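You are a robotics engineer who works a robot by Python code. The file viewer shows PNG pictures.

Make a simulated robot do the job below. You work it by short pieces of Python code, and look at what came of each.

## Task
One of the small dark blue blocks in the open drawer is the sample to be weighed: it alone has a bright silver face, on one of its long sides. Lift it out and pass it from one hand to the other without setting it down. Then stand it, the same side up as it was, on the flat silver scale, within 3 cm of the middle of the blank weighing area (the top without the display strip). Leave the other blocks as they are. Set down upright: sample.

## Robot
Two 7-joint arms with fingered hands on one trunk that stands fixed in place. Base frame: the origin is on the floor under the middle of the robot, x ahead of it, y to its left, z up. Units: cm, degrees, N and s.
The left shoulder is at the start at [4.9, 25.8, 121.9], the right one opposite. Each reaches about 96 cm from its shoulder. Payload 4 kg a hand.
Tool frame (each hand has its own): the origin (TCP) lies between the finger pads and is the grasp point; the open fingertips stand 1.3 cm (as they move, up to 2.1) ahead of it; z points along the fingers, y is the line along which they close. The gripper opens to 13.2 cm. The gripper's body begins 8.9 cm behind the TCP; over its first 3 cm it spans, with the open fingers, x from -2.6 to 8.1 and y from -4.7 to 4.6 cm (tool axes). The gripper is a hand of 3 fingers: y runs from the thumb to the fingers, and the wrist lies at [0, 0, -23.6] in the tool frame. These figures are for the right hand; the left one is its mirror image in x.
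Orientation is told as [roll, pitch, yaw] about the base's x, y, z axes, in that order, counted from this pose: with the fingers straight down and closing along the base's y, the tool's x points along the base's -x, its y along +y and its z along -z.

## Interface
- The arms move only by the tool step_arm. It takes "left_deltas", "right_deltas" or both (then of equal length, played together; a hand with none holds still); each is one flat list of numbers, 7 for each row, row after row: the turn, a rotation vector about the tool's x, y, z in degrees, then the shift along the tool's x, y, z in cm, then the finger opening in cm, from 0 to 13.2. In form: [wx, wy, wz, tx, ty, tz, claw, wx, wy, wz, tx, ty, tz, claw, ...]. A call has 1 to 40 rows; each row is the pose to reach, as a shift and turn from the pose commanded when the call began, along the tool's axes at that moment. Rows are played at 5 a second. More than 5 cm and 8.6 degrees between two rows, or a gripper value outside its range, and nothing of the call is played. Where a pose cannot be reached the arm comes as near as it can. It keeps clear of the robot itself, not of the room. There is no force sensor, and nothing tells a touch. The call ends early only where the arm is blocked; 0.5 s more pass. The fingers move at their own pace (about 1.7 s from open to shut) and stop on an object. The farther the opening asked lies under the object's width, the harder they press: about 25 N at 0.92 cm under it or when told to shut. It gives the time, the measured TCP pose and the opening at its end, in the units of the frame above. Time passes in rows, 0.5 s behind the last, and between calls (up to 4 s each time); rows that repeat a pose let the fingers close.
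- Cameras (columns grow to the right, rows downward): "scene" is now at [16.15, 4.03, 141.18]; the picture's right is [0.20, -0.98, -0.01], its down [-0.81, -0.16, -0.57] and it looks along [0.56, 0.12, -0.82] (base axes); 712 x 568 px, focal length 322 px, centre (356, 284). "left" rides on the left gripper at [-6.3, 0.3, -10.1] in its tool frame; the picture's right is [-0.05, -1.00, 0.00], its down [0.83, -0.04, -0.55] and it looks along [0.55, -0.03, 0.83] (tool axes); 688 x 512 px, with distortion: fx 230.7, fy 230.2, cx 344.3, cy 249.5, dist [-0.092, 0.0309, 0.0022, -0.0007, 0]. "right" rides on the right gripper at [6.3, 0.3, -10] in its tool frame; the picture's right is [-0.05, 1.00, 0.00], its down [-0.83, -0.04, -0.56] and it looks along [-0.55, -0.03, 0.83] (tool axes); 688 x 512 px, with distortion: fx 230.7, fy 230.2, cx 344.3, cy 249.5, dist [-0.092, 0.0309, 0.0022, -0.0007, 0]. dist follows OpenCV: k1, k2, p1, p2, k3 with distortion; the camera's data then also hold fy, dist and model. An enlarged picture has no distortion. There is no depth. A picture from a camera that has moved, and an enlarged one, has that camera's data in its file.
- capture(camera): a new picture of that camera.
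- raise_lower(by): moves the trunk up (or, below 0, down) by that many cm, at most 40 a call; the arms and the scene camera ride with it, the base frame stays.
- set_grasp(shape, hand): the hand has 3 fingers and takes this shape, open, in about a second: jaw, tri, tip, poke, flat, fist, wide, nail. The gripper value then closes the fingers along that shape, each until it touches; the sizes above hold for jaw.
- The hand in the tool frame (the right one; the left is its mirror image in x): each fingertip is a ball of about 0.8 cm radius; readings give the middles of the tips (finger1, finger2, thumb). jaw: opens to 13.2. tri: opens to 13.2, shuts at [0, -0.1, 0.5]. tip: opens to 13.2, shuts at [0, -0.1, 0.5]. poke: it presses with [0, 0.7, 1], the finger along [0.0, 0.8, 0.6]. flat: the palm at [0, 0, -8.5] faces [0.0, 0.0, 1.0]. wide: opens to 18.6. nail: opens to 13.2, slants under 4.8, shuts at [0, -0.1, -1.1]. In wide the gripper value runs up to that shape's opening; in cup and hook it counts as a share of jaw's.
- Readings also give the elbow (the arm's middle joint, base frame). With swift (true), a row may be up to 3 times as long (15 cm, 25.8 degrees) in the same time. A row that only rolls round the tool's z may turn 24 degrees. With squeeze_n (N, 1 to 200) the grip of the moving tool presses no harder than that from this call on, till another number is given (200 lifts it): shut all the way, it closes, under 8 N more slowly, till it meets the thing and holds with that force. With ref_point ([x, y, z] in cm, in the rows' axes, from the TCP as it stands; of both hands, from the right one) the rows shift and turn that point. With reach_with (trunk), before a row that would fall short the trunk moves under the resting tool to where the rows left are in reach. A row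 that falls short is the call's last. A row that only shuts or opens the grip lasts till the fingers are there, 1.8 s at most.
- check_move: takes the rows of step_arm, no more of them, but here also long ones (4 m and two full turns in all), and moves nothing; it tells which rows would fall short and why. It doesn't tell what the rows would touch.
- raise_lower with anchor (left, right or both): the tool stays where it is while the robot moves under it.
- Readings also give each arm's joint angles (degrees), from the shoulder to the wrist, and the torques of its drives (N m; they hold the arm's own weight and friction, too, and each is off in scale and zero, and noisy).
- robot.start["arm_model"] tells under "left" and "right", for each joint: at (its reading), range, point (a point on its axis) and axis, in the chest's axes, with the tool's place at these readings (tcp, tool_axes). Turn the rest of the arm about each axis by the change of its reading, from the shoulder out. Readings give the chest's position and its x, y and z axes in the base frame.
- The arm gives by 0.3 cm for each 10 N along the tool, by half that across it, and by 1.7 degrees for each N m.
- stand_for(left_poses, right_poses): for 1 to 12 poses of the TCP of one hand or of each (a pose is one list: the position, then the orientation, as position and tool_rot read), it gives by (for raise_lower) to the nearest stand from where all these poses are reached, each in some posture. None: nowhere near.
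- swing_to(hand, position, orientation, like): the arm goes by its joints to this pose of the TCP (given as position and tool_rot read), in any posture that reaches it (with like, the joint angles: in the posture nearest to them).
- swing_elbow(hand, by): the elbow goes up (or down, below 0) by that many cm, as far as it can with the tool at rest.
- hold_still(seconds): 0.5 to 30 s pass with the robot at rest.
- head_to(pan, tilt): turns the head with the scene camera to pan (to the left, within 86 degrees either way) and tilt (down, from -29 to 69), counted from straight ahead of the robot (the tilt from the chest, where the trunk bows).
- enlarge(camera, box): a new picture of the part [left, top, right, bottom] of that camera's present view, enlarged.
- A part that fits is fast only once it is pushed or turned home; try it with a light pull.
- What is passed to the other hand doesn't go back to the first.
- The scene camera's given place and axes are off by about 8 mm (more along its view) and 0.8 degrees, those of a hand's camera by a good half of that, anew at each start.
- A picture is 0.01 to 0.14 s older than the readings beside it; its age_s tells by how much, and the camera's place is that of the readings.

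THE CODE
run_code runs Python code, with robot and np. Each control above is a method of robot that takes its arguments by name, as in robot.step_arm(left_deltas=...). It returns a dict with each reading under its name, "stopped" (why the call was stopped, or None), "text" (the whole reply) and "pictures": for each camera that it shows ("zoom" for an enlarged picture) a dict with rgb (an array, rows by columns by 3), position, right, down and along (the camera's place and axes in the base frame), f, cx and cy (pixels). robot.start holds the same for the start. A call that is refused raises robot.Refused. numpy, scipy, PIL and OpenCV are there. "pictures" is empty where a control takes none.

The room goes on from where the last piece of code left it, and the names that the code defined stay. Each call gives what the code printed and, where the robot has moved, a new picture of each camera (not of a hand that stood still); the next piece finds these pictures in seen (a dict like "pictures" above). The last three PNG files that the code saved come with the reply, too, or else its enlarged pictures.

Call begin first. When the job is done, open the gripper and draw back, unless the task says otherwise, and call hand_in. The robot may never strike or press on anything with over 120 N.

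Request:
begin()

```text
The code runs in /workdir/runs/start0.
time: 0.0
left_position: [43.86, 48.08, 110.44]
left_tool_rot: [0.1, 0.5, -0.2]
left_opening: 13.21
left_shape: jaw
left_fingertips: [[-1.18, 7.37, 0.44], [1.18, 7.41, 0.42], [0.01, -7.45, 0.37]]
left_joint angles: [48.9, 83.5, -18.8, 104.2, -90.2, 113.9, -72.9]
left_joint torques: [7.47, 9.7, 7.79, 0.33, 0.56, -0.01, -0.04]
left_elbow: [10.39, 59.55, 120.32]
right_position: [48.72, -3.6, 116.62]
right_tool_rot: [-0.7, -0.4, -0.1]
right_opening: 13.18
right_shape: jaw
right_fingertips: [[1.15, 7.45, 0.49], [-1.19, 7.4, 0.56], [0.02, -7.53, 0.35]]
right_joint angles: [97.4, 27.0, -61.7, 113.6, 101.5, -115.4, -0.8]
right_joint torques: [18.32, 0.1, 8.52, -0.72, -0.63, 0.11, -0.05]
right_elbow: [36.44, -38.9, 123.63]
trunk travel left (down, up): [-25.0, 21.2]
chest position: [3.06, 1.99, 122.51]
chest axes: [[0.991, -0.0022, -0.1335], [0.0, 0.9999, -0.0164], [0.1335, 0.0162, 0.9909]]
head pan, tilt: [11.5, 47.6]
at 0 s; pictures: scene, right, left
```

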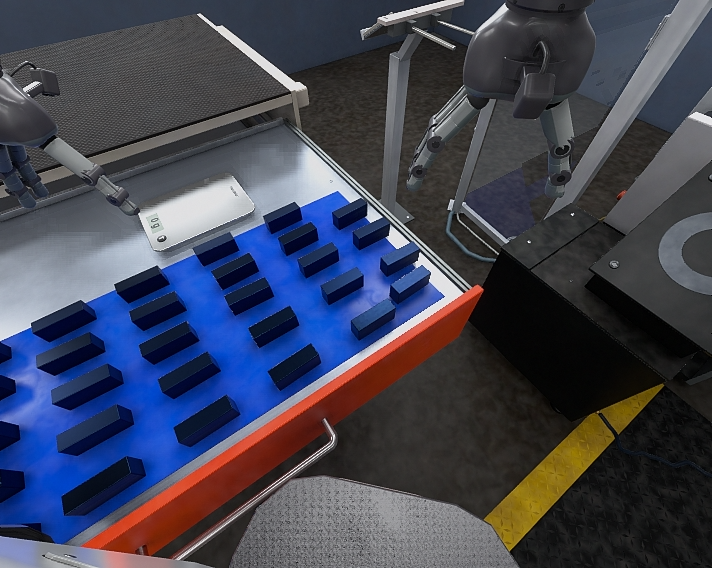

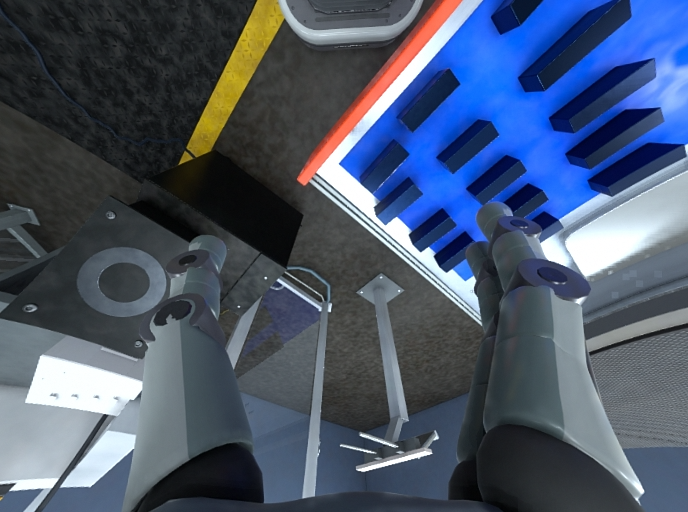

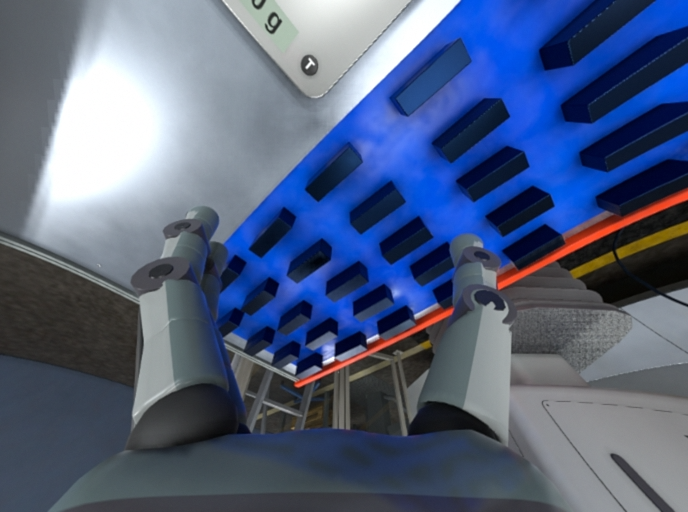

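```python
import json
s=robot.start
for k,v in s.items():
    if k not in('pictures','text'): print(k, v)
for c,p in s['pictures'].items():
    print(c,{k:(v if k!='rgb' else v.shape) for k,v in p.items()})
r=robot.enlarge(camera='scene',box=[0,150,350,430])
print(r['text'])
```

```text
stopped None
time 0.0
left_position [43.86, 48.08, 110.44]
left_tool_rot [0.1, 0.5, -0.2]
left_opening 13.21
left_shape jaw
left_fingertips [[-1.18, 7.37, 0.44], [1.18, 7.41, 0.42], [0.01, -7.45, 0.37]]
left_joint angles [48.9, 83.5, -18.8, 104.2, -90.2, 113.9, -72.9]
left_joint torques [7.47, 9.7, 7.79, 0.33, 0.56, -0.01, -0.04]
left_elbow [10.39, 59.55, 120.32]
right_position [48.72, -3.6, 116.62]
right_tool_rot [-0.7, -0.4, -0.1]
right_opening 13.18
right_shape jaw
right_fingertips [[1.15, 7.45, 0.49], [-1.19, 7.4, 0.56], [0.02, -7.53, 0.35]]
right_joint angles [97.4, 27.0, -61.7, 113.6, 101.5, -115.4, -0.8]
right_joint torques [18.32, 0.1, 8.52, -0.72, -0.63, 0.11, -0.05]
right_elbow [36.44, -38.9, 123.63]
trunk travel left (down, up) [-25.0, 21.2]
chest position [3.06, 1.99, 122.51]
chest axes [[0.991, -0.0022, -0.1335], [0.0, 0.9999, -0.0164], [0.1335, 0.0162, 0.9909]]
head pan, tilt [11.5, 47.6]
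arm_model {'left': {'at': [48.91, 83.53, -18.8, 104.16, -90.23, 113.94, -72.89], 'range': [[-66.0, 170.0], [-23.0, 147.0], [-147.0, 147.0], [2.0, 144.0], [-164.0, 164.0], [-115.0, 115.0], [-172.0, 172.0]], 'point': [[1.8, 16.47, -0.03], [1.78, 23.82, 0.09], [2.64, 33.96, -0.49], [7.33, 57.48, -0.19], [17.87, 57.09, 6.18], [36.45, 43.66, 18.75], [37.23, 43.85, 13.31]], 'axis': [[0.0022, -0.9999, -0.0162], [0.6436, -0.011, 0.7653], [-0.084, -0.9949, 0.0564], [0.5127, -0.0917, -0.8537], [-0.8079, 0.2849, -0.5158], [0.2884, 0.9545, 0.0754], [-0.1417, -0.0353, 0.9893]], 'slides': [False, False, False, False, False, False, False], 'tcp': [39.8, 44.49, -4.63], 'tool_axes': [[-0.9899, 0.0022, -0.1417], [-0.0028, 0.9994, 0.0352], [0.1417, 0.0353, -0.9893]]}, 'right': {'at': [97.43, 26.99, -61.73, 113.55, 101.54, -115.38, -0.77], 'range': [[-66.0, 170.0], [-23.0, 147.0], [-147.0, 147.0], [2.0, 144.0], [-164.0, 164.0], [-115.0, 115.0], [-172.0, 172.0]], 'point': [[1.88, -20.45, -0.63], [1.9, -27.81, -0.75], [10.89, -32.43, 0.51], [32.88, -40.78, 5.16], [35.18, -30.46, 11.5], [40.21, -7.95, 23.8], [41.07, -7.82, 18.37]], 'axis': [[0.0022, -0.9999, -0.0162], [0.1471, 0.0164, -0.989], [0.8823, -0.454, 0.1238], [-0.3413, -0.4363, 0.8326], [-0.0555, 0.8935, 0.4455], [0.9876, -0.0164, 0.156], [0.1563, 0.0224, -0.9875]], 'slides': [False, False, False, False, False, False, False], 'tcp': [43.9, -7.42, 0.46], 'tool_axes': [[-0.9877, 0.0029, -0.1563], [-0.0006, 0.9997, 0.0226], [0.1563, 0.0224, -0.9875]]}}
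scene {'position': array([ 16.15,   4.03, 141.18]), 'right': array([ 0.1979, -0.9802, -0.0106]), 'down': array([-0.8067, -0.1567, -0.5697]), 'along': array([ 0.5568,  0.1213, -0.8218]), 'f': 322.1, 'cx': 356.0, 'cy': 284.0, 'age_s': 0.034, 'rgb': (568, 712, 3)}
right {'position': array([ 42.4 ,  -3.11, 126.55]), 'right': array([ 0.0525,  0.9986, -0.0105]), 'down': array([ 0.8278, -0.0377,  0.5597]), 'along': array([ 0.5585, -0.0382, -0.8286]), 'f': 230.7, 'cx': 344.3, 'cy': 249.5, 'fy': 230.2, 'dist': array([-0.092 ,  0.0309,  0.0022, -0.0007,  0.    ]), 'model': 'radial', 'age_s': 0.024, 'rgb': (512, 688, 3)}
left {'position': array([ 50.24,  48.28, 120.3 ]), 'right': array([ 0.0497, -0.9988, -0.0018]), 'down': array([-0.8253, -0.0421,  0.5631]), 'along': array([-0.5626, -0.0265, -0.8263]), 'f': 230.7, 'cx': 344.3, 'cy': 249.5, 'fy': 230.2, 'dist': array([-0.092 ,  0.0309,  0.0022, -0.0007,  0.    ]), 'model': 'radial', 'age_s': 0.042, 'rgb': (512, 688, 3)}
2.03 times; it has an f, cx and cy of its own
at 0 s; pictures: 002_zoom.png
```

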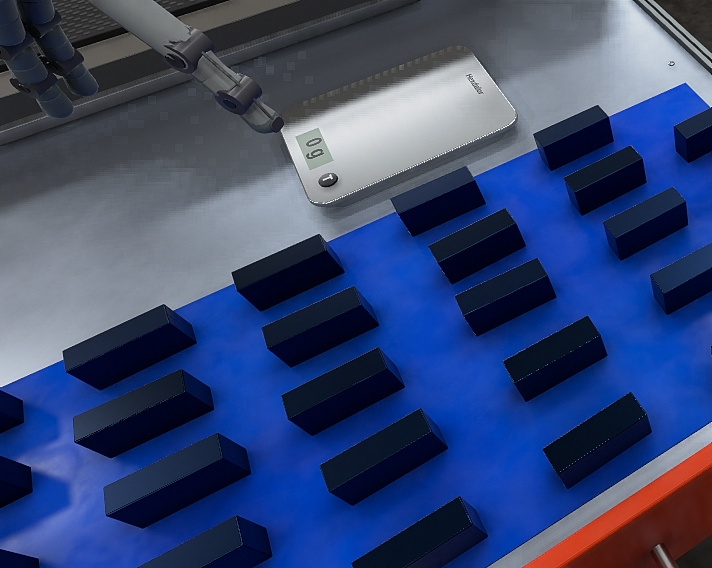

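```python
r=robot.enlarge(camera='left',box=[200,140,470,400])
r=robot.enlarge(camera='left',box=[380,0,688,280])
r=robot.enlarge(camera='right',box=[340,0,688,290])
```

```text
at 0 s; pictures: 003_zoom.png, 004_zoom.png, 005_zoom.png
```

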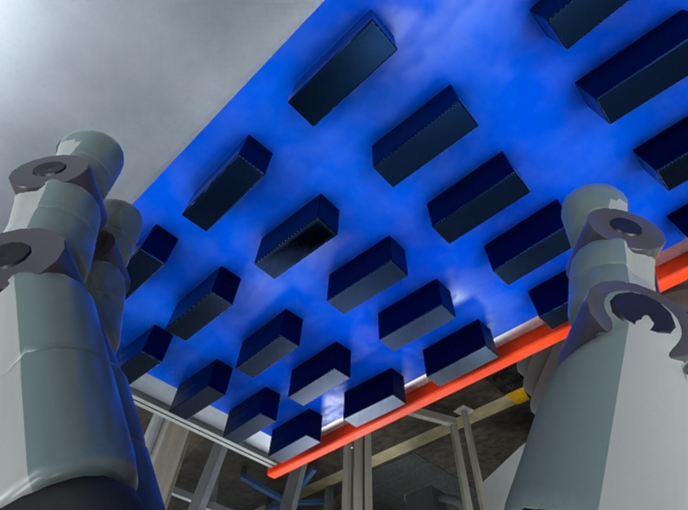

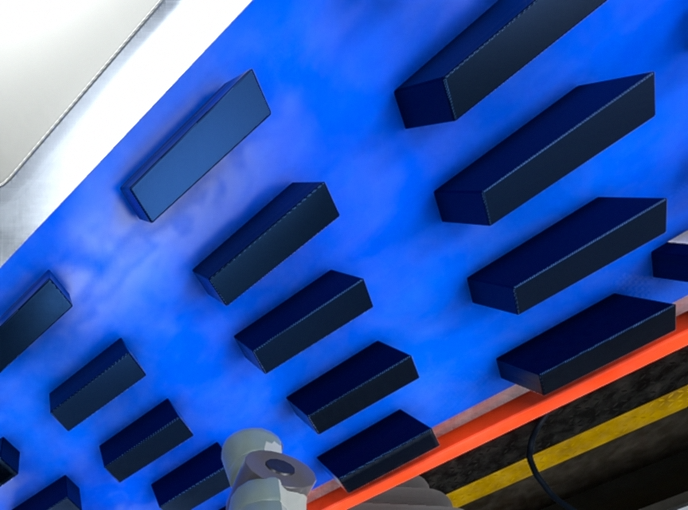

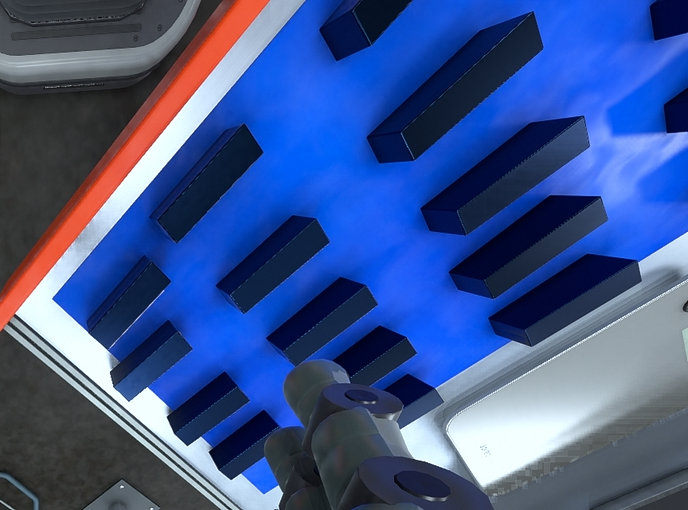

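```python
import cv2
from scipy.spatial.transform import Rotation as Rot
from PIL import Image
R0=np.array([[-1,0,0],[0,1,0],[0,0,-1.]])
def rpy2R(rpy): return Rot.from_euler('xyz',rpy,degrees=True).as_matrix()@R0
def R2rpy(R): return Rot.from_matrix(R@R0.T).as_euler('xyz',degrees=True)
def ray(p,u,v):
    if 'dist' in p and p.get('dist') is not None:
        K=np.array([[p['f'],0,p['cx']],[0,p.get('fy',p['f']),p['cy']],[0,0,1.]])
        xy=cv2.undistortPointsIter(np.array([[[u,v]]],float),K,np.array(p['dist'],float),None,None,(3,100,1e-9))[0,0]
    else: xy=[(u-p['cx'])/p['f'],(v-p['cy'])/p.get('fy',p['f'])]
    d=np.array(p['right'])*xy[0]+np.array(p['down'])*xy[1]+np.array(p['along'])
    return np.array(p['position'],float),d/np.linalg.norm(d)
def onz(p,u,v,z):
    o,d=ray(p,u,v); return o+d*(z-o[2])/d[2]
def proj(p,P):
    P=np.atleast_2d(np.array(P,float))-np.array(p['position'])
    c=np.stack([P@np.array(p['right']),P@np.array(p['down']),P@np.array(p['along'])],1)
    K=np.array([[p['f'],0,p['cx']],[0,p.get('fy',p['f']),p['cy']],[0,0,1.]])
    d=np.array(p['dist'],float) if p.get('dist') is not None else np.zeros(5)
    return cv2.projectPoints(c,np.zeros(3),np.zeros(3),K,d)[0][:,0]
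def tri(*obs):
    A=np.zeros((3,3));b=np.zeros(3);rs=[]
    for p,u,v in obs:
        o,d=ray(p,u,v);M=np.eye(3)-np.outer(d,d);A+=M;b+=M@o;rs.append((o,M))
    X=np.linalg.solve(A,b)
    return X,[round(float(np.linalg.norm(M@(X-o))),2) for o,M in rs]
np.set_printoptions(precision=2,suppress=True)
S0=robot.start['pictures']
# drawer front corner, scale T button
print(tri((S0['scene'],162,239),(S0['left'],309,65)))
print(tri((S0['scene'],480,287),(S0['right'],299,180)))
print(tri((S0['scene'],444,296),(S0['right'],340,164)))
r=robot.head_to(pan=50,tilt=50)
print(r['text'])
```

```text
(array([52.7 , 52.11, 92.72]), [0.38, 0.38])
(array([ 52.22, -10.72,  93.25]), [0.1, 0.1])
(array([50.74, -4.8 , 90.9 ]), [0.24, 0.24])
time: 1.4
left_position: [43.79, 48.28, 110.13]
left_tool_rot: [0.1, 0.8, -0.2]
left_opening: 13.21
left_shape: jaw
left_fingertips: [[-1.18, 7.37, 0.44], [1.18, 7.41, 0.42], [0.01, -7.45, 0.37]]
left_joint angles: [48.6, 83.5, -18.7, 104.2, -90.2, 114.0, -72.9]
left_joint torques: [7.56, 9.51, 7.87, 0.48, 0.54, 0.0, -0.04]
left_elbow: [10.2, 59.24, 120.32]
right_position: [48.57, -3.63, 116.35]
right_tool_rot: [-0.8, -0.3, -0.2]
right_opening: 13.18
right_shape: jaw
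right_fingertips: [[1.15, 7.45, 0.49], [-1.19, 7.4, 0.56], [0.02, -7.53, 0.35]]
right_joint angles: [97.4, 27.0, -61.8, 113.8, 101.5, -115.5, -0.6]
right_joint torques: [18.38, 0.05, 8.52, -0.72, -0.65, 0.07, -0.04]
right_elbow: [36.44, -38.9, 123.63]
trunk travel left (down, up): [-25.0, 21.2]
chest position: [3.06, 1.99, 122.51]
chest axes: [[0.991, -0.0022, -0.1335], [0.0, 0.9999, -0.0164], [0.1335, 0.0162, 0.9909]]
head pan, tilt: [50.0, 50.1]
at 1 s; pictures: scene
```

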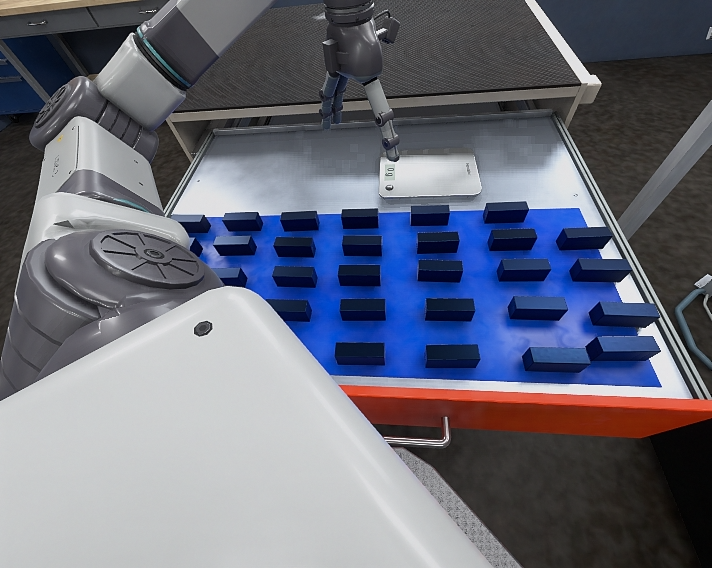

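```python
S1=dict(seen)
print({k:v for k,v in S1['scene'].items() if k!='rgb'})
a=S0['scene'];b=S1['scene']
for nm,(u,v),z in [('mat fr',(661,387),90.9),('mat br',(579,208),90.9),('mat bl',(172,215),90.9),('mat f',(338,375),90.9),('scaleT',(389,187),92.5),('drawer back r',(553,117),93),('drawer back l',(214,131),93)]:
    print(nm,onz(b,u,v,z))
print('T',tri((a,162,239),(b,389,187),(S0['left'],309,65)))
print('bench corner',tri((a,303,87),(b,597,77)))
z1=robot.enlarge(camera='scene',box=[160,170,440,394])['pictures']['zoom']
z2=robot.enlarge(camera='scene',box=[400,170,680,394])['pictures']['zoom']
z3=robot.enlarge(camera='scene',box=[150,20,620,230])['pictures']['zoom']
```

```text
{'position': array([ 13.06,   8.71, 141.14]), 'right': array([ 0.76, -0.64, -0.09]), 'down': array([-0.57, -0.6 , -0.56]), 'along': array([ 0.31,  0.48, -0.82]), 'f': 322.1, 'cx': 356.0, 'cy': 284.0, 'age_s': 0.019}
mat fr [51.89 -6.17 90.9 ]
mat br [77.51 20.23 90.9 ]
mat bl [12.75 83.96 90.9 ]
mat f [18.31 26.5  90.9 ]
scaleT [53.91 52.1  92.5 ]
drawer back r [100.47  40.9   93.  ]
drawer back l [ 35.88 106.23  93.  ]
T (array([52.86, 51.83, 93.04]), [0.7, 0.6, 0.11])
bench corner (array([ 92.08,  32.54, 106.68]), [0.72, 0.72])
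at 1 s; pictures: 008_zoom.png, 009_zoom.png, 010_zoom.png
```

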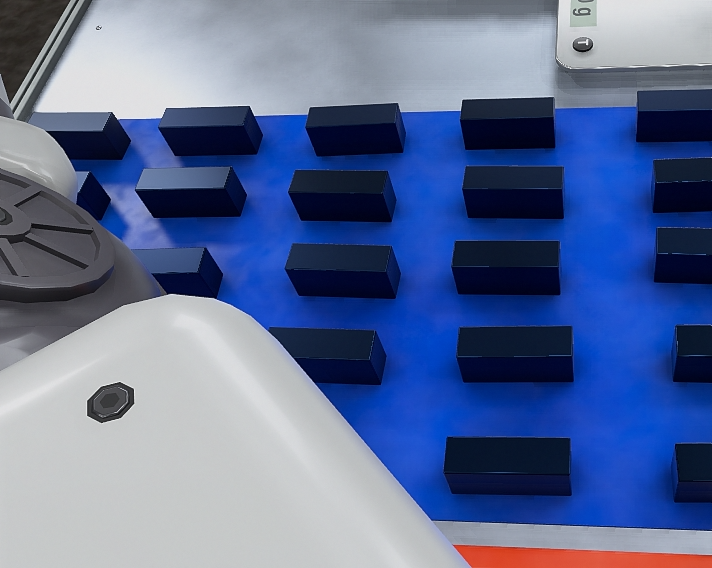

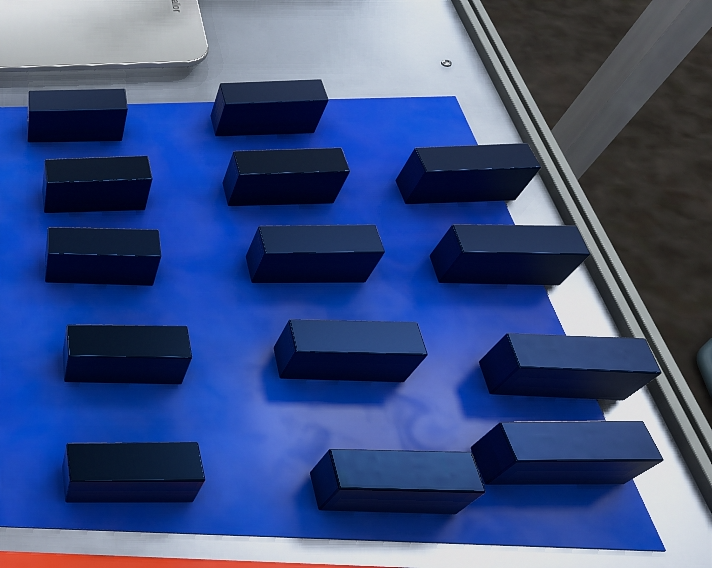

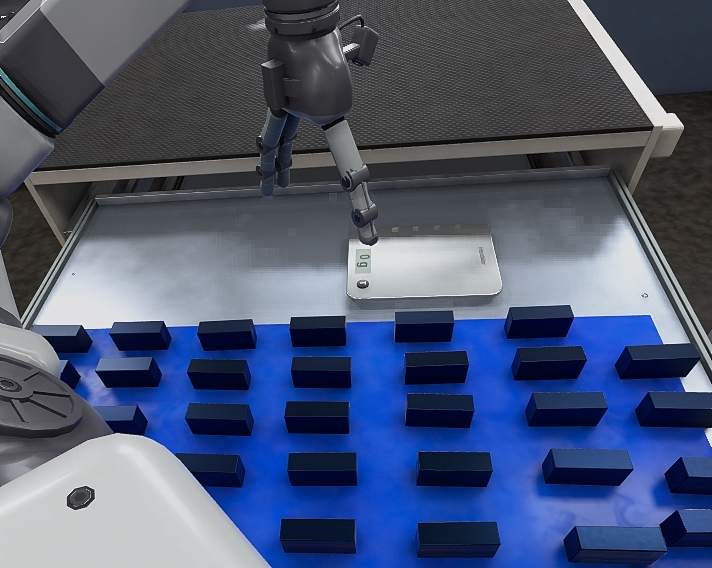

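```python
TH=45.6
U=np.array([np.cos(np.radians(TH-90)),np.sin(np.radians(TH-90)),0]);V=np.array([np.cos(np.radians(TH)),np.sin(np.radians(TH)),0]);Z=np.array([0,0,1.])
def uvz(P): P=np.array(P);return np.array([P@U,P@V,P[2]])
def W(u,v,z): return u*U+v*V+z*Z
last=r
def pose(h): return np.array(last[h+'_position'],float),rpy2R(last[h+'_tool_rot'])
def rows_for(h,wps,step=3.0,astep=6.0,n=None,op0=None):
    p0,Rb=pose(h);rows=[];pc,Rc=p0,Rb;oc=last[h+'_opening'] if op0 is None else op0
    for (p,R,o) in wps:
        p=pc if p is None else np.array(p,float);R=Rc if R is None else R
        rv=Rot.from_matrix(Rc.T@R).as_rotvec()
        k=n or max(1,int(np.ceil(max(np.linalg.norm(p-pc)/step,np.degrees(np.linalg.norm(rv))/astep))))
        for i in range(1,k+1):
            t=i/k;pi=pc+(p-pc)*t;Ri=Rc@Rot.from_rotvec(rv*t).as_matrix()
            rows.append(list(Rot.from_matrix(Rb.T@Ri).as_rotvec(degrees=True))+list(Rb.T@(pi-p0))+[float(np.clip(o,0,13.2))])
        pc,Rc=p,R
    return rows
def flat(rows): return [float(x) for r_ in rows for x in r_]
def show(h=None):
    for hh in ([h] if h else ['left','right']):
        print(hh,'pos',last[hh+'_position'],'uvz',uvz(last[hh+'_position']),'rot',last[hh+'_tool_rot'],'open',last[hh+'_opening'],'\n  q',last[hh+'_joint angles'],'elbow',last[hh+'_elbow'])
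def move(h,wps,step=3.0,astep=6.0,hold=0,**kw):
    global last
    rows=rows_for(h,wps,step,astep);rows+= [rows[-1]]*hold
    last=robot.step_arm(**{h+'_deltas':flat(rows)},**kw)
    print('stopped:',last['stopped'],'|',last['text'].split('time:')[0]);show(h);return last
def check(h,wps,step=3.0,astep=6.0):
    rows=rows_for(h,wps,step,astep)
    c=robot.check_move(**{h+'_deltas':flat(rows)});print(c['text']);return c
for nm,P in [('Lhand',last['left_position']),('Rhand',last['right_position']),('mat fr',[51.89,-6.17,90.9]),('mat br',[77.51,20.23,90.9]),('mat bl',[12.75,83.96,90.9]),('T',[52.86,51.83,93]),('bench',[92.08,32.54,106.68])]: print(nm,uvz(P))
check('left',[(W(-8,71,114),rpy2R([0,0,45.6]),13.2)])
```

```text
Lhand [ -2.49  65.13 110.13]
Rhand [ 37.24  31.39 116.35]
mat fr [41.39 31.9  90.9 ]
mat br [41.22 68.68 90.9 ]
mat bl [-49.63  68.91  90.9 ]
T [ 1.5  74.02 93.  ]
bench [ 43.02  87.67 106.68]
every row is in reach
left fingertips at the last pose, as now bent (base frame): [[39.3, 62.1, 113.7], [37.7, 60.4, 113.7], [49.2, 50.8, 113.8]]
at 1 s; pictures: scene
```

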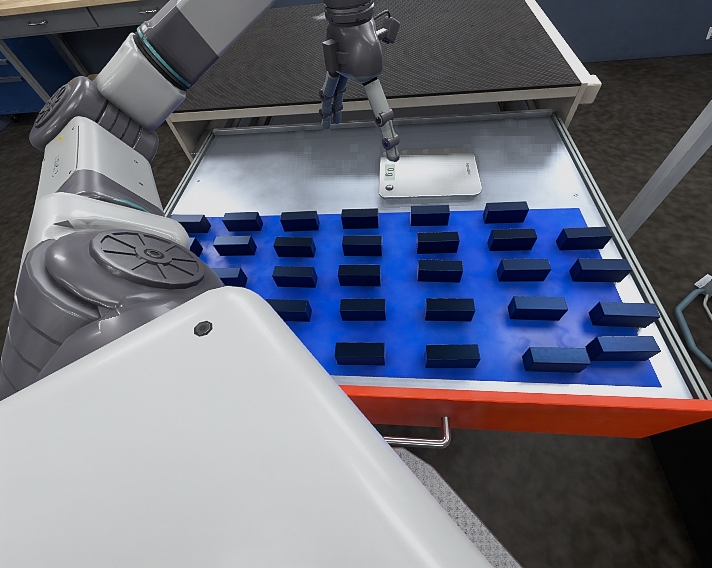

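```python
move('left',[(W(-8,71,114),rpy2R([0,0,45.6]),13.2)])
```

```text
stopped: None | 
left pos [43.84, 56.07, 114.08] uvz [ -7.91  70.73 114.08] rot [0.0, -0.1, 45.6] open 13.21 
  q [58.0, 89.1, -26.2, 93.8, -90.0, 114.3, -40.3] elbow [7.92, 59.81, 123.31]
at 4 s; pictures: scene, left
```

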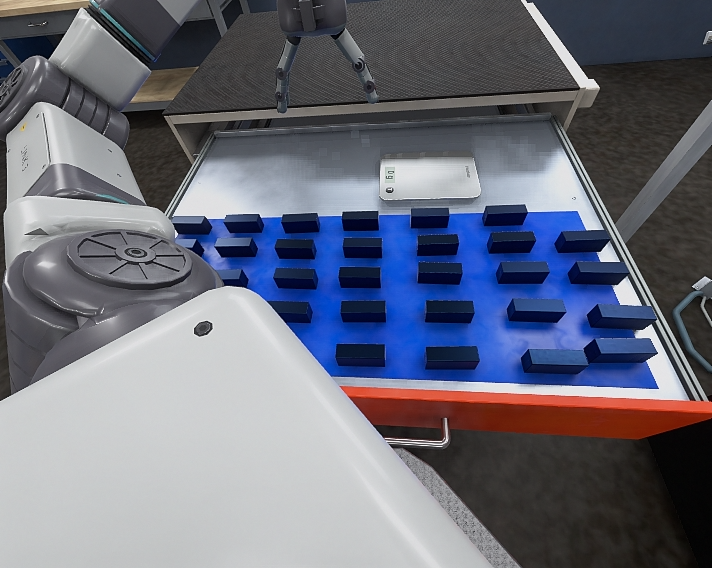

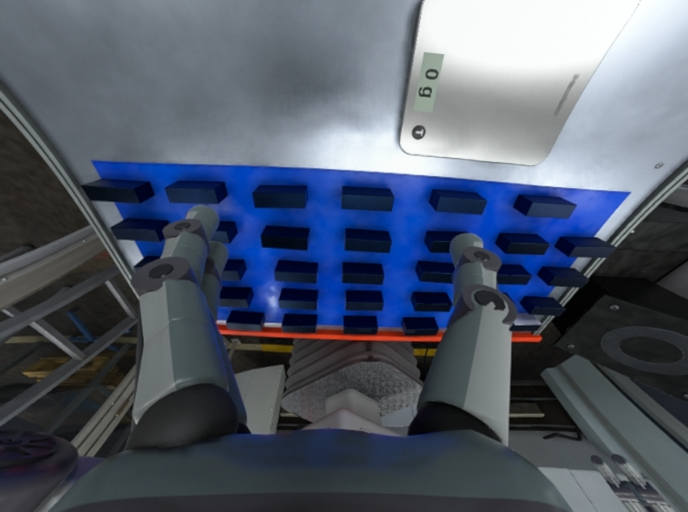

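```python
S2=dict(seen)
z4=robot.enlarge(camera='left',box=[460,180,630,350])['pictures']['zoom']
z5=robot.enlarge(camera='left',box=[210,160,500,350])['pictures']['zoom']
z6=robot.enlarge(camera='left',box=[70,150,280,350])['pictures']['zoom']
```

```text
at 4 s; pictures: 015_zoom.png, 016_zoom.png, 017_zoom.png
```

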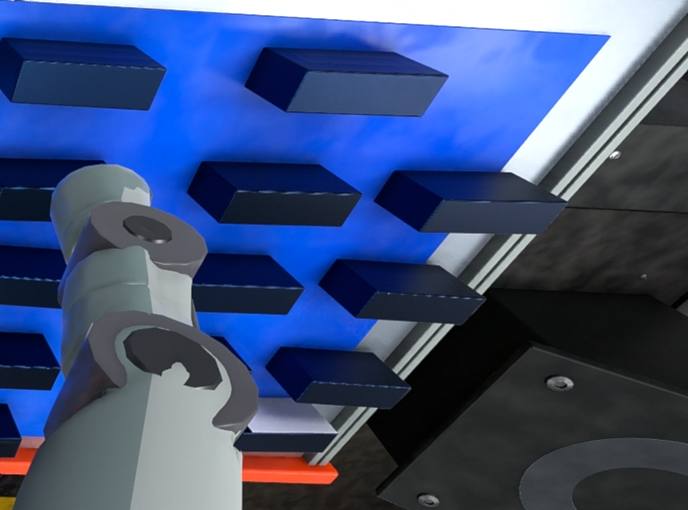

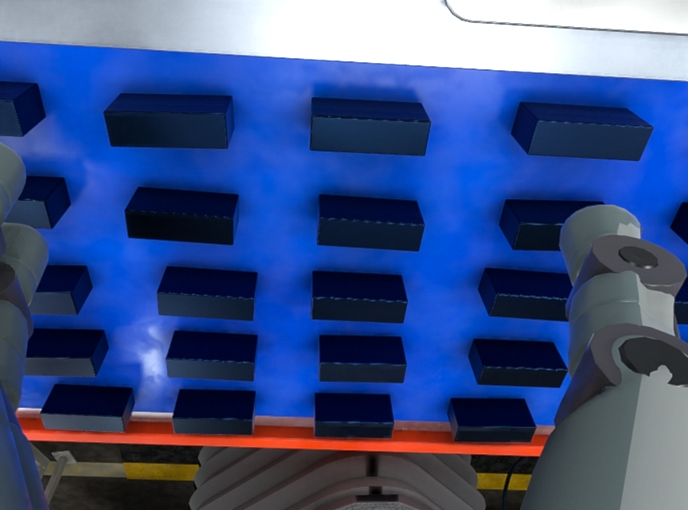

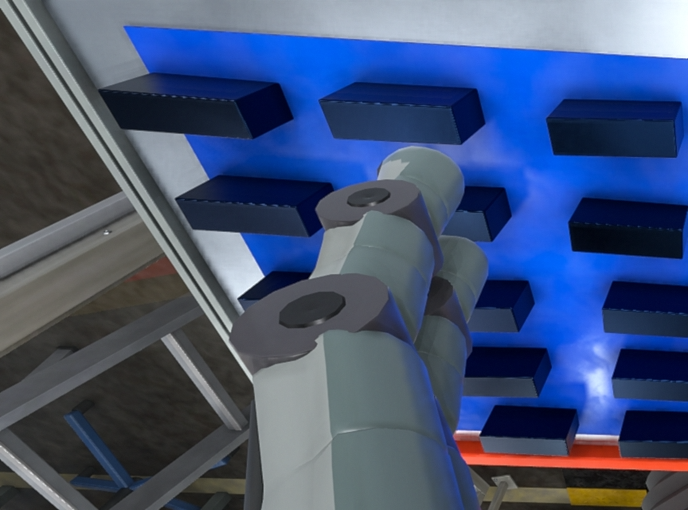

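```python
for nm,(u,v),z in [('silver top right',(337,432),94),('silver bot right',(317,402),90.9),('top front right',(322,451),94)]:
    print(nm,uvz(onz(z4,u,v,z)))
# from z2
for nm,pts in {'A':[(501,421),(645,421),(663,459),(513,460)],'B':[(329,449),(471,451),(485,490),(339,489)],'C':[(507,334),(644,337),(661,372),(520,370)]}.items():
    print(nm,[uvz(onz(z2,u,v,94)) for u,v in pts])
print(tri((z4,337,432),(z2,645,421)), uvz(tri((z4,337,432),(z2,645,421))[0]))
check('left',[(W(12,62,112),rpy2R([0,0,45.6]),13.2)])
```

```text
silver top right [36.78 39.75 94.  ]
silver bot right [37.83 39.36 90.9 ]
top front right [36.88 37.54 94.  ]
A [array([33.44, 38.18, 94.  ]), array([41.21, 38.4 , 94.  ]), array([41.19, 36.07, 94.  ]), array([33.29, 35.75, 94.  ])]
B [array([23.41, 36.11, 94.  ]), array([31.21, 36.23, 94.  ]), array([31.23, 33.9 , 94.  ]), array([23.43, 33.67, 94.  ])]
C [array([35.7 , 44.17, 94.  ]), array([43.45, 44.08, 94.  ]), array([43.39, 41.65, 94.  ]), array([35.61, 41.62, 94.  ])]
(array([55.33, -1.  , 93.19]), [1.33, 1.33]) [40.23 37.99 93.19]
every row is in reach
left fingertips at the last pose, as now bent (base frame): [[47.5, 41.9, 111.6], [45.8, 40.2, 111.6], [57.3, 30.6, 111.7]]
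at 4 s; pictures: scene
```

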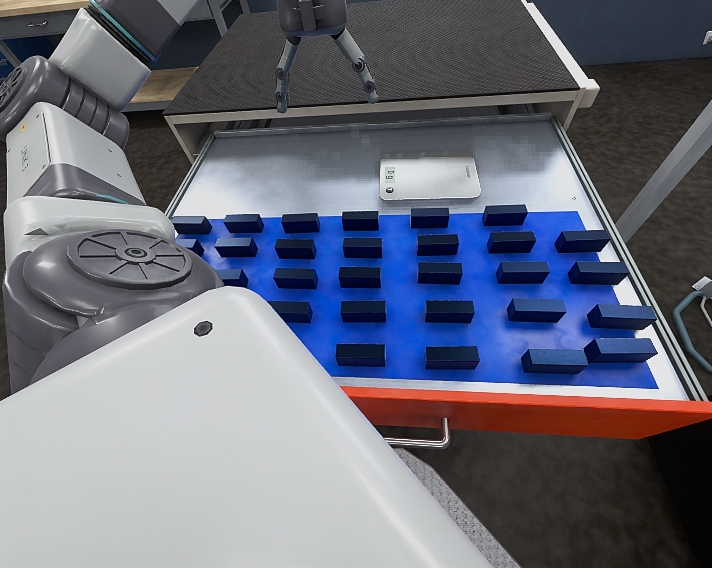

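```python
move('left',[(W(22,60,112),rpy2R([0,0,45.6]),13.2)])
z7=robot.enlarge(camera='left',box=[250,190,560,400])['pictures']['zoom']
```

```text
stopped: None | 
left pos [57.85, 27.46, 112.13] uvz [ 22.12  60.09 112.13] rot [-0.4, -0.5, 45.8] open 13.21 
  q [100.1, 48.8, -73.7, 85.8, -90.6, 108.7, -7.4] elbow [29.33, 49.29, 125.32]
at 8 s; pictures: scene, left, 021_zoom.png
```

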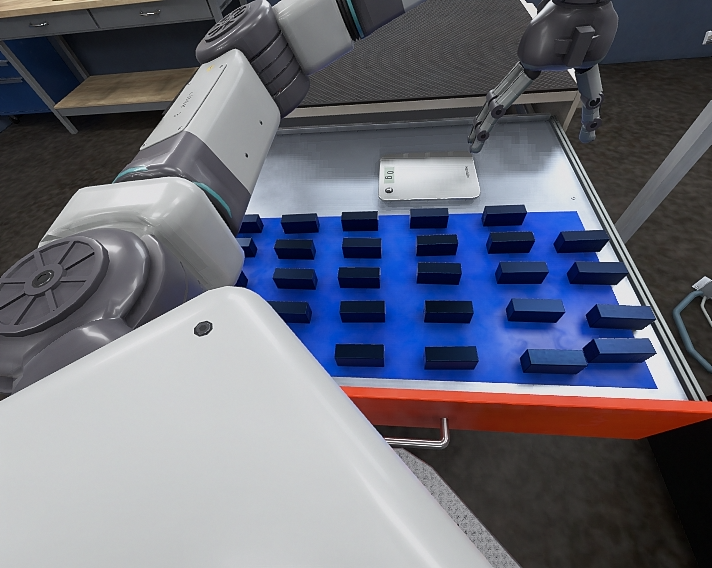

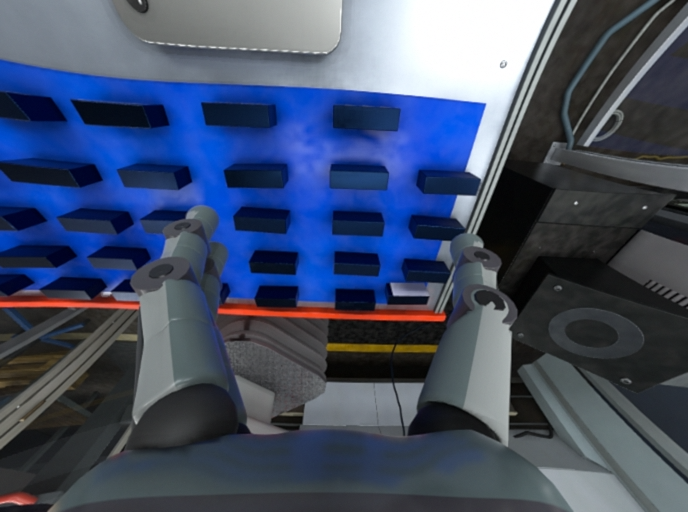

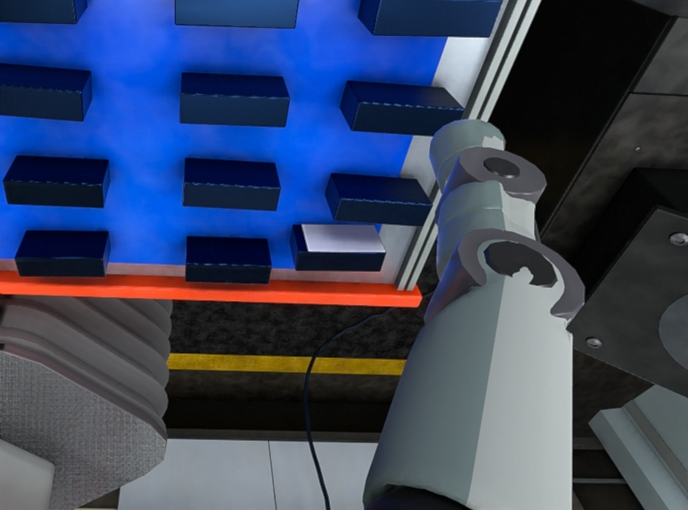

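```python
S3=dict(seen)
print('machine bolt',tri((S0['scene'],613,265),(S0['right'],111,215)))
print('machine corner',tri((S0['scene'],499,251),(S0['right'],302,215)))
print('stand top',tri((S0['scene'],463,3),(S0['right'],357,466)))
for nm,a_,b_ in [('A back top L',(501,421),(308,251)),('A back top R',(645,421),(386,251)),('A front top R',(663,459),(380,271)),('A front top L',(513,460),(297,270)),('C back top L',(507,334),(339,199)),('C front top L',(520,370),(333,220))]:
    X,e=tri((z2,*a_),(z7,*b_));print(nm,uvz(X),e)
def Rg(lean,al):
    lean=np.array(lean,float);al=np.radians(al)
    z=-(np.cos(al)*Z+np.sin(al)*lean);x=np.cos(al)*lean-np.sin(al)*Z
    return np.stack([x,np.cross(z,x),z],1)
RR=Rg(U,20);print(R2rpy(RR))
print(robot.stand_for(right_poses=[list(W(39.3,37.1,92.8))+list(R2rpy(RR)),list(W(39.3,37.1,108))+list(R2rpy(RR))])['text'])
c=check('right',[(W(39.3,37.1,110),RR,4.0),(W(39.3,37.1,92.8),RR,4.0)],astep=7)
```

```text
machine bolt (array([ 49.22, -24.44, 107.85]), [1.06, 1.06])
machine corner (array([ 53.58, -10.07, 101.91]), [1.14, 1.14])
stand top (array([198.4 ,  -5.13,  95.96]), [0.17, 0.17])
A back top L [32.54 38.16 93.95] [0.79, 0.79]
A back top R [39.49 38.16 94.06] [1.31, 1.31]
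A front top R [39.52 35.86 94.09] [1.26, 1.26]
A front top L [32.19 35.75 93.93] [0.98, 0.98]
C back top L [34.14 43.82 94.36] [1.11, 1.11]
C front top L [34.23 41.47 94.06] [1.12, 1.12]
[  0.  -20.  135.6]
by: -10.0
every row is in reach
right fingertips at the last pose, as now bent (base frame): [[49.5, -7.0, 91.9], [47.9, -5.4, 92.8], [59.1, 4.4, 92.5]]
at 8 s; pictures: scene
```

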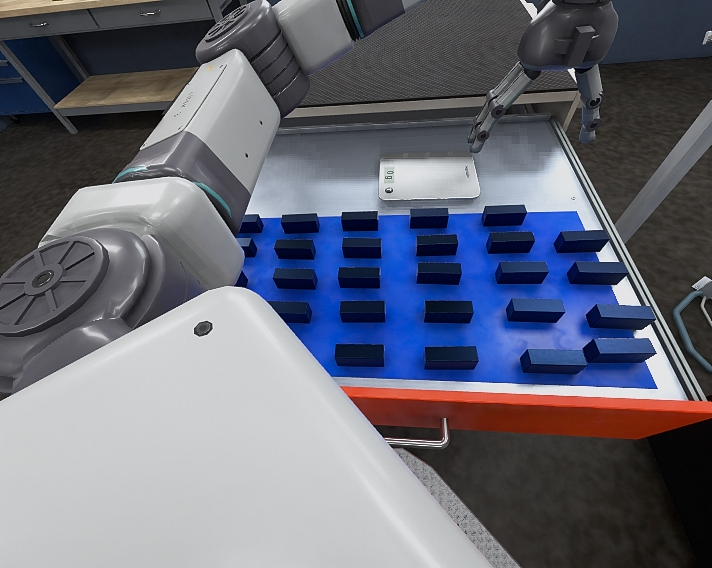

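```python
print('ring',tri((S0['right'],122,282),(S3['left'],588,331),(S2['left'],640,350)))
print('bolt1',tri((S0['right'],138,343),(S3['left'],557,288),(S2['left'],598,307)))
print('bolt2',tri((S0['right'],111,215),(S3['left'],521,335),(S2['left'],568,346),(S0['scene'],613,265)))
for nm,b_ in [('A back top L',(308,251)),('A back top R',(386,251)),('A front top R',(380,271)),('A front top L',(297,270))]:
    print(nm,uvz(onz(z7,*b_,94)))
for S in (S1,S2,S3): print({k:np.round(v,4).tolist() for k,v in S['scene'].items() if k!='rgb'})
print({k:np.round(v,4).tolist() for k,v in S3['left'].items() if k not in('rgb','model')})
print({k:np.round(v,4).tolist() for k,v in z7.items() if k not in('rgb','model')})
z8=robot.enlarge(camera='scene',box=[500,270,690,410])['pictures']['zoom']
print(last['chest position'],last['chest axes'])
```

```text
ring (array([ 83.1 , -74.01,  76.17]), [1.79, 1.03, 1.24])
bolt1 (array([ 75.33, -34.33,  88.57]), [17.37, 6.8, 11.02])
bolt2 (array([ 61.66, -41.03,  86.82]), [8.5, 2.94, 5.35, 5.48])
A back top L [31.71 38.71 94.  ]
A back top R [38.03 39.01 94.  ]
A front top R [38.13 36.7  94.  ]
A front top L [31.16 36.49 94.  ]
{'position': [13.06, 8.71, 141.14], 'right': [0.7591, -0.6444, -0.0918], 'down': [-0.5742, -0.5966, -0.5606], 'along': [0.3066, 0.4783, -0.823], 'f': 322.1, 'cx': 356.0, 'cy': 284.0, 'age_s': 0.019}
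{'position': [12.8, 8.74, 141.65], 'right': [0.7597, -0.6443, -0.088], 'down': [-0.5714, -0.5968, -0.5633], 'along': [0.3104, 0.4783, -0.8215], 'f': 322.1, 'cx': 356.0, 'cy': 284.0, 'age_s': 0.016}
{'position': [12.94, 8.6, 141.7], 'right': [0.7596, -0.6443, -0.0892], 'down': [-0.5718, -0.5962, -0.5636], 'along': [0.3099, 0.4791, -0.8212], 'f': 322.1, 'cx': 356.0, 'cy': 284.0, 'age_s': 0.037}
{'position': [61.91, 32.05, 122.2], 'right': [0.75, -0.6614, 0.0046], 'down': [-0.5543, -0.6248, 0.5499], 'along': [-0.3609, -0.4149, -0.8352], 'f': 230.7, 'cx': 344.3, 'cy': 249.5, 'fy': 230.2, 'dist': [-0.092, 0.0309, 0.0022, -0.0007, 0.0], 'age_s': 0.044}
{'position': [61.91, 32.05, 122.2], 'right': [0.75, -0.6614, 0.0046], 'down': [-0.5543, -0.6248, 0.5499], 'along': [-0.3609, -0.4149, -0.8352], 'f': 481.3, 'cx': 205.2, 'cy': 154.1, 'age_s': 0.044}
[3.02, 1.82, 123.0] [[0.9916, -0.0021, -0.1294], [0.0001, 0.9999, -0.0155], [0.1294, 0.0153, 0.9915]]
at 8 s; pictures: 026_zoom.png
```

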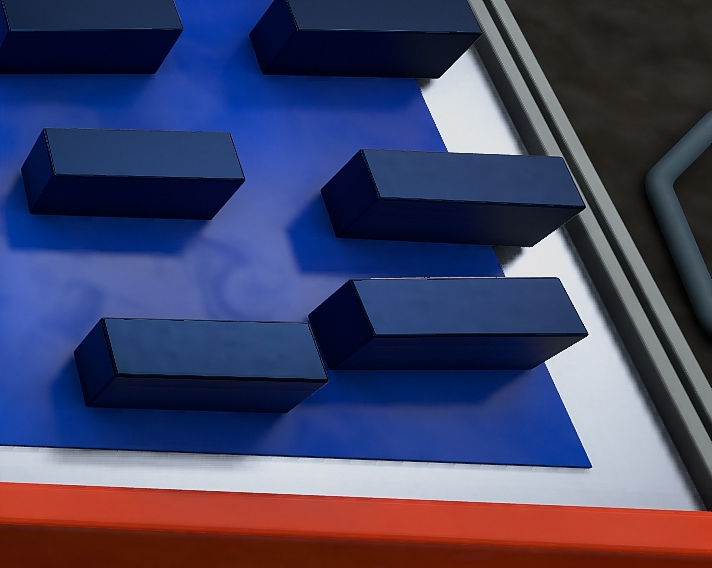

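```python
def boxpts(c,dims,Rm):
    return np.array([c+Rm@(np.array([i,j,k])*np.array(dims)/2) for i in(-1,1) for j in(-1,1) for k in(-1,1)])
E=[(0,1),(2,3),(4,5),(6,7),(0,2),(1,3),(4,6),(5,7),(0,4),(1,5),(2,6),(3,7)]
RD=np.stack([U,V,Z],1)
def overlay(p,boxes=(),pts=(),name='o.png',sc=1,gamma=0.6,crop=None,grid=50):
    im=(255*(p['rgb']/255.)**gamma).astype(np.uint8)
    x0,y0=0,0
    if crop: x0,y0,x1,y1=crop;im=im[y0:y1,x0:x1]
    im=cv2.resize(np.ascontiguousarray(im),None,fx=sc,fy=sc,interpolation=cv2.INTER_CUBIC)
    f=lambda q:(int(round((q[0]-x0+.5)*sc-.5)),int(round((q[1]-y0+.5)*sc-.5)))
    for B in boxes:
        q=proj(p,B)
        for i,j in E: cv2.line(im,f(q[i]),f(q[j]),(255,255,0),1,cv2.LINE_AA)
    for P in pts: cv2.circle(im,f(proj(p,P)[0]),3,(255,0,0),1)
    if grid:
        H,Wd=im.shape[:2]
        for x in range((x0//grid+1)*grid,x0+int(Wd/sc),grid):
            cv2.line(im,f((x,y0)),(f((x,y0))[0],8),(0,255,0),1);cv2.putText(im,str(x),(f((x,y0))[0]-12,20),0,.4,(0,255,0),1)
        for y in range((y0//grid+1)*grid,y0+int(H/sc),grid):
            cv2.line(im,f((x0,y)),(8,f((x0,y))[1]),(0,255,0),1);cv2.putText(im,str(y),(10,f((x0,y))[1]+4),0,.4,(0,255,0),1)
    Image.fromarray(im).save(name)
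for nm,b_ in [('A back top L',(353,279)),('A back top R',(558,278)),('A front top R',(588,335)),('A front top L',(375,336))]:
    print(nm,uvz(onz(z8,*b_,94)))
BA=boxpts(W(37.3,37.1,92.45),(7.8,2.4,3.1),RD);BB=boxpts(W(27.3,35,92.45),(7.8,2.4,3.1),RD);BC=boxpts(W(39.5,42.9,92.45),(7.8,2.4,3.1),RD)
overlay(z8,[BA,BB,BC],name='o1.png');overlay(z7,[BA,BB,BC],name='o2.png');overlay(S0['right'],[BA,BB,BC],name='o3.png',crop=(280,40,520,260),sc=3)
```

```text
A back top L [33.43 38.08 94.  ]
A back top R [41.06 38.36 94.  ]
A front top R [41.16 35.97 94.  ]
A front top L [33.46 35.66 94.  ]
at 8 s; pictures: o1.png, o2.png, o3.png
```

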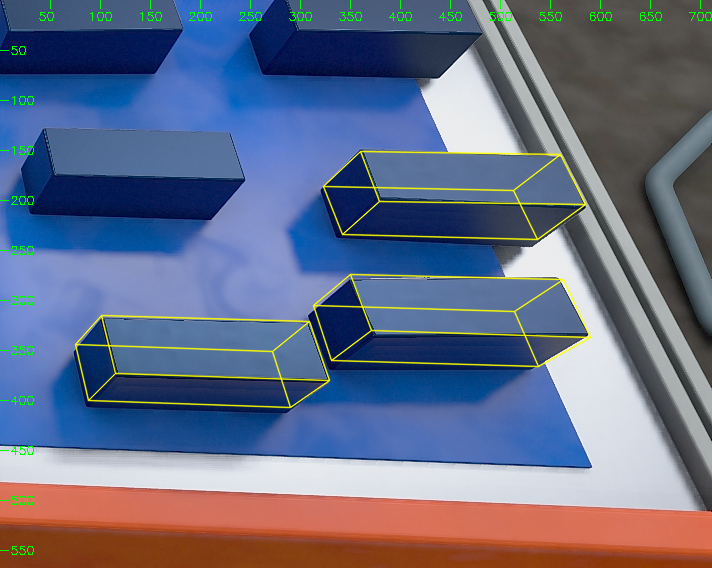

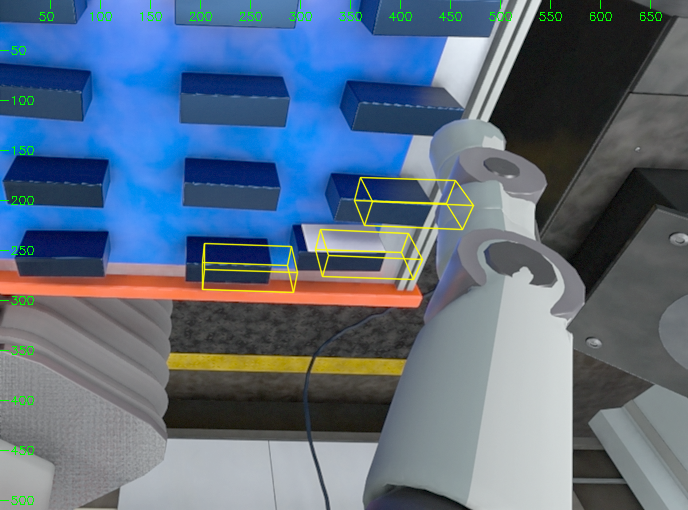

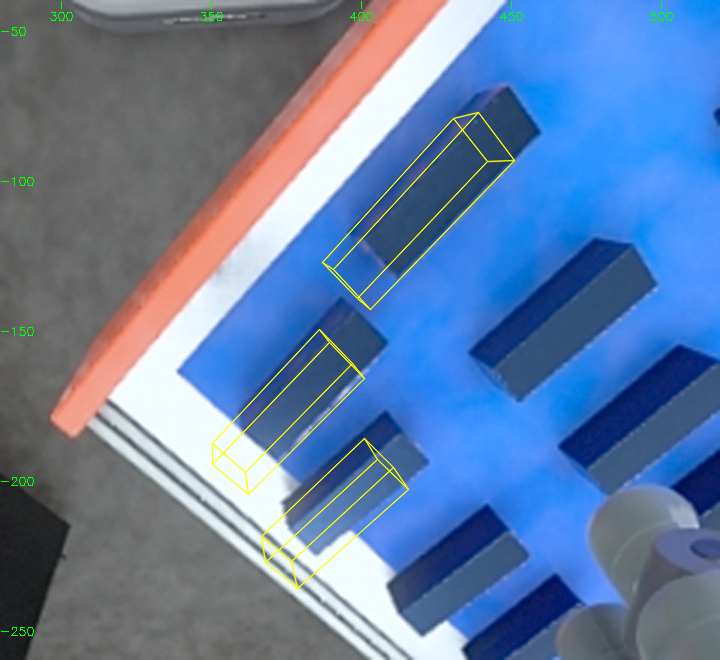

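```python
print('box foot',onz(S0['scene'],573,420,0),onz(S0['right'],215,151,0), onz(S0['scene'],663,386,0))
move('right',[(W(38,37.1,110),RR,4.0)],astep=7)
```

```text
box foot [ 62.29 -75.86   0.  ] [ 60.92 -74.47   0.  ] [  84.48 -116.27    0.  ]
stopped: None | 
right pos [53.01, -0.23, 110.02] uvz [ 38.04  36.92 110.02] rot [-0.1, -19.8, 135.6] open 3.84 
  q [90.7, 26.3, -65.3, 99.5, 105.8, -101.9, -148.8] elbow [36.42, -38.65, 120.5]
at 13 s; pictures: scene, right
```

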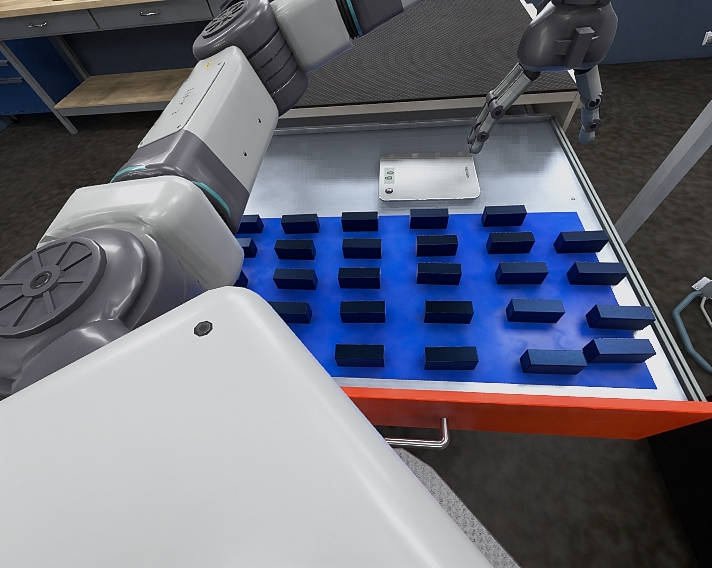

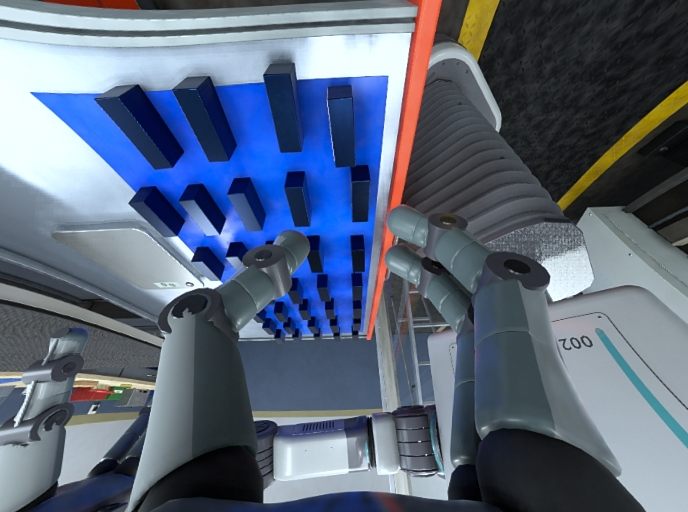

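```python
S4=dict(seen)
print(last['right_fingertips'])
def tool_plane(p,h,u,v,x,st=None):
    st=st or last
    P=np.array(st[h+'_position']);R=rpy2R(st[h+'_tool_rot'])
    o,d=ray(p,u,v);o=R.T@(o-P);d=R.T@d
    return o+d*(x-o[0])/d[0]
for nm,(u,v),x in [('thumb tip',(292,247),0),('tip outer',(280,234),0),('DIP',(265,258),0.8),('DIP outer',(244,258),0),('mid outer',(217,288),0),('PIP',(190,310),1.0),('PIP outer',(160,318),0),('f1 tip',(404,220),1.2),('f1 DIP',(447,220),2),('f1 PIP',(517,266),2.2),('f1 PIP outer',(549,280),1.2)]:
    print(nm,tool_plane(S4['right'],'right',u,v,x))
z9=robot.enlarge(camera='right',box=[240,40,440,190])['pictures']['zoom']
last=robot.head_to(pan=5,tilt=42)
```

```text
[[1.17, 2.7, 0.49], [-1.29, 2.69, 0.46], [0.01, -2.87, 0.35]]
thumb tip [ 0.   -2.71 -0.29]
tip outer [ 0.   -3.67  1.12]
DIP [ 0.8  -3.32 -2.3 ]
DIP outer [ 0.   -4.93 -1.08]
mid outer [ 0.   -5.33 -3.17]
PIP [ 1.   -4.86 -5.26]
PIP outer [ 0.   -6.84 -4.7 ]
f1 tip [ 1.2   2.81 -0.24]
f1 DIP [ 2.    4.07 -1.96]
f1 PIP [ 2.2   4.79 -5.21]
f1 PIP outer [ 1.2   6.51 -4.78]
at 14 s; pictures: scene, 029_zoom.png
```

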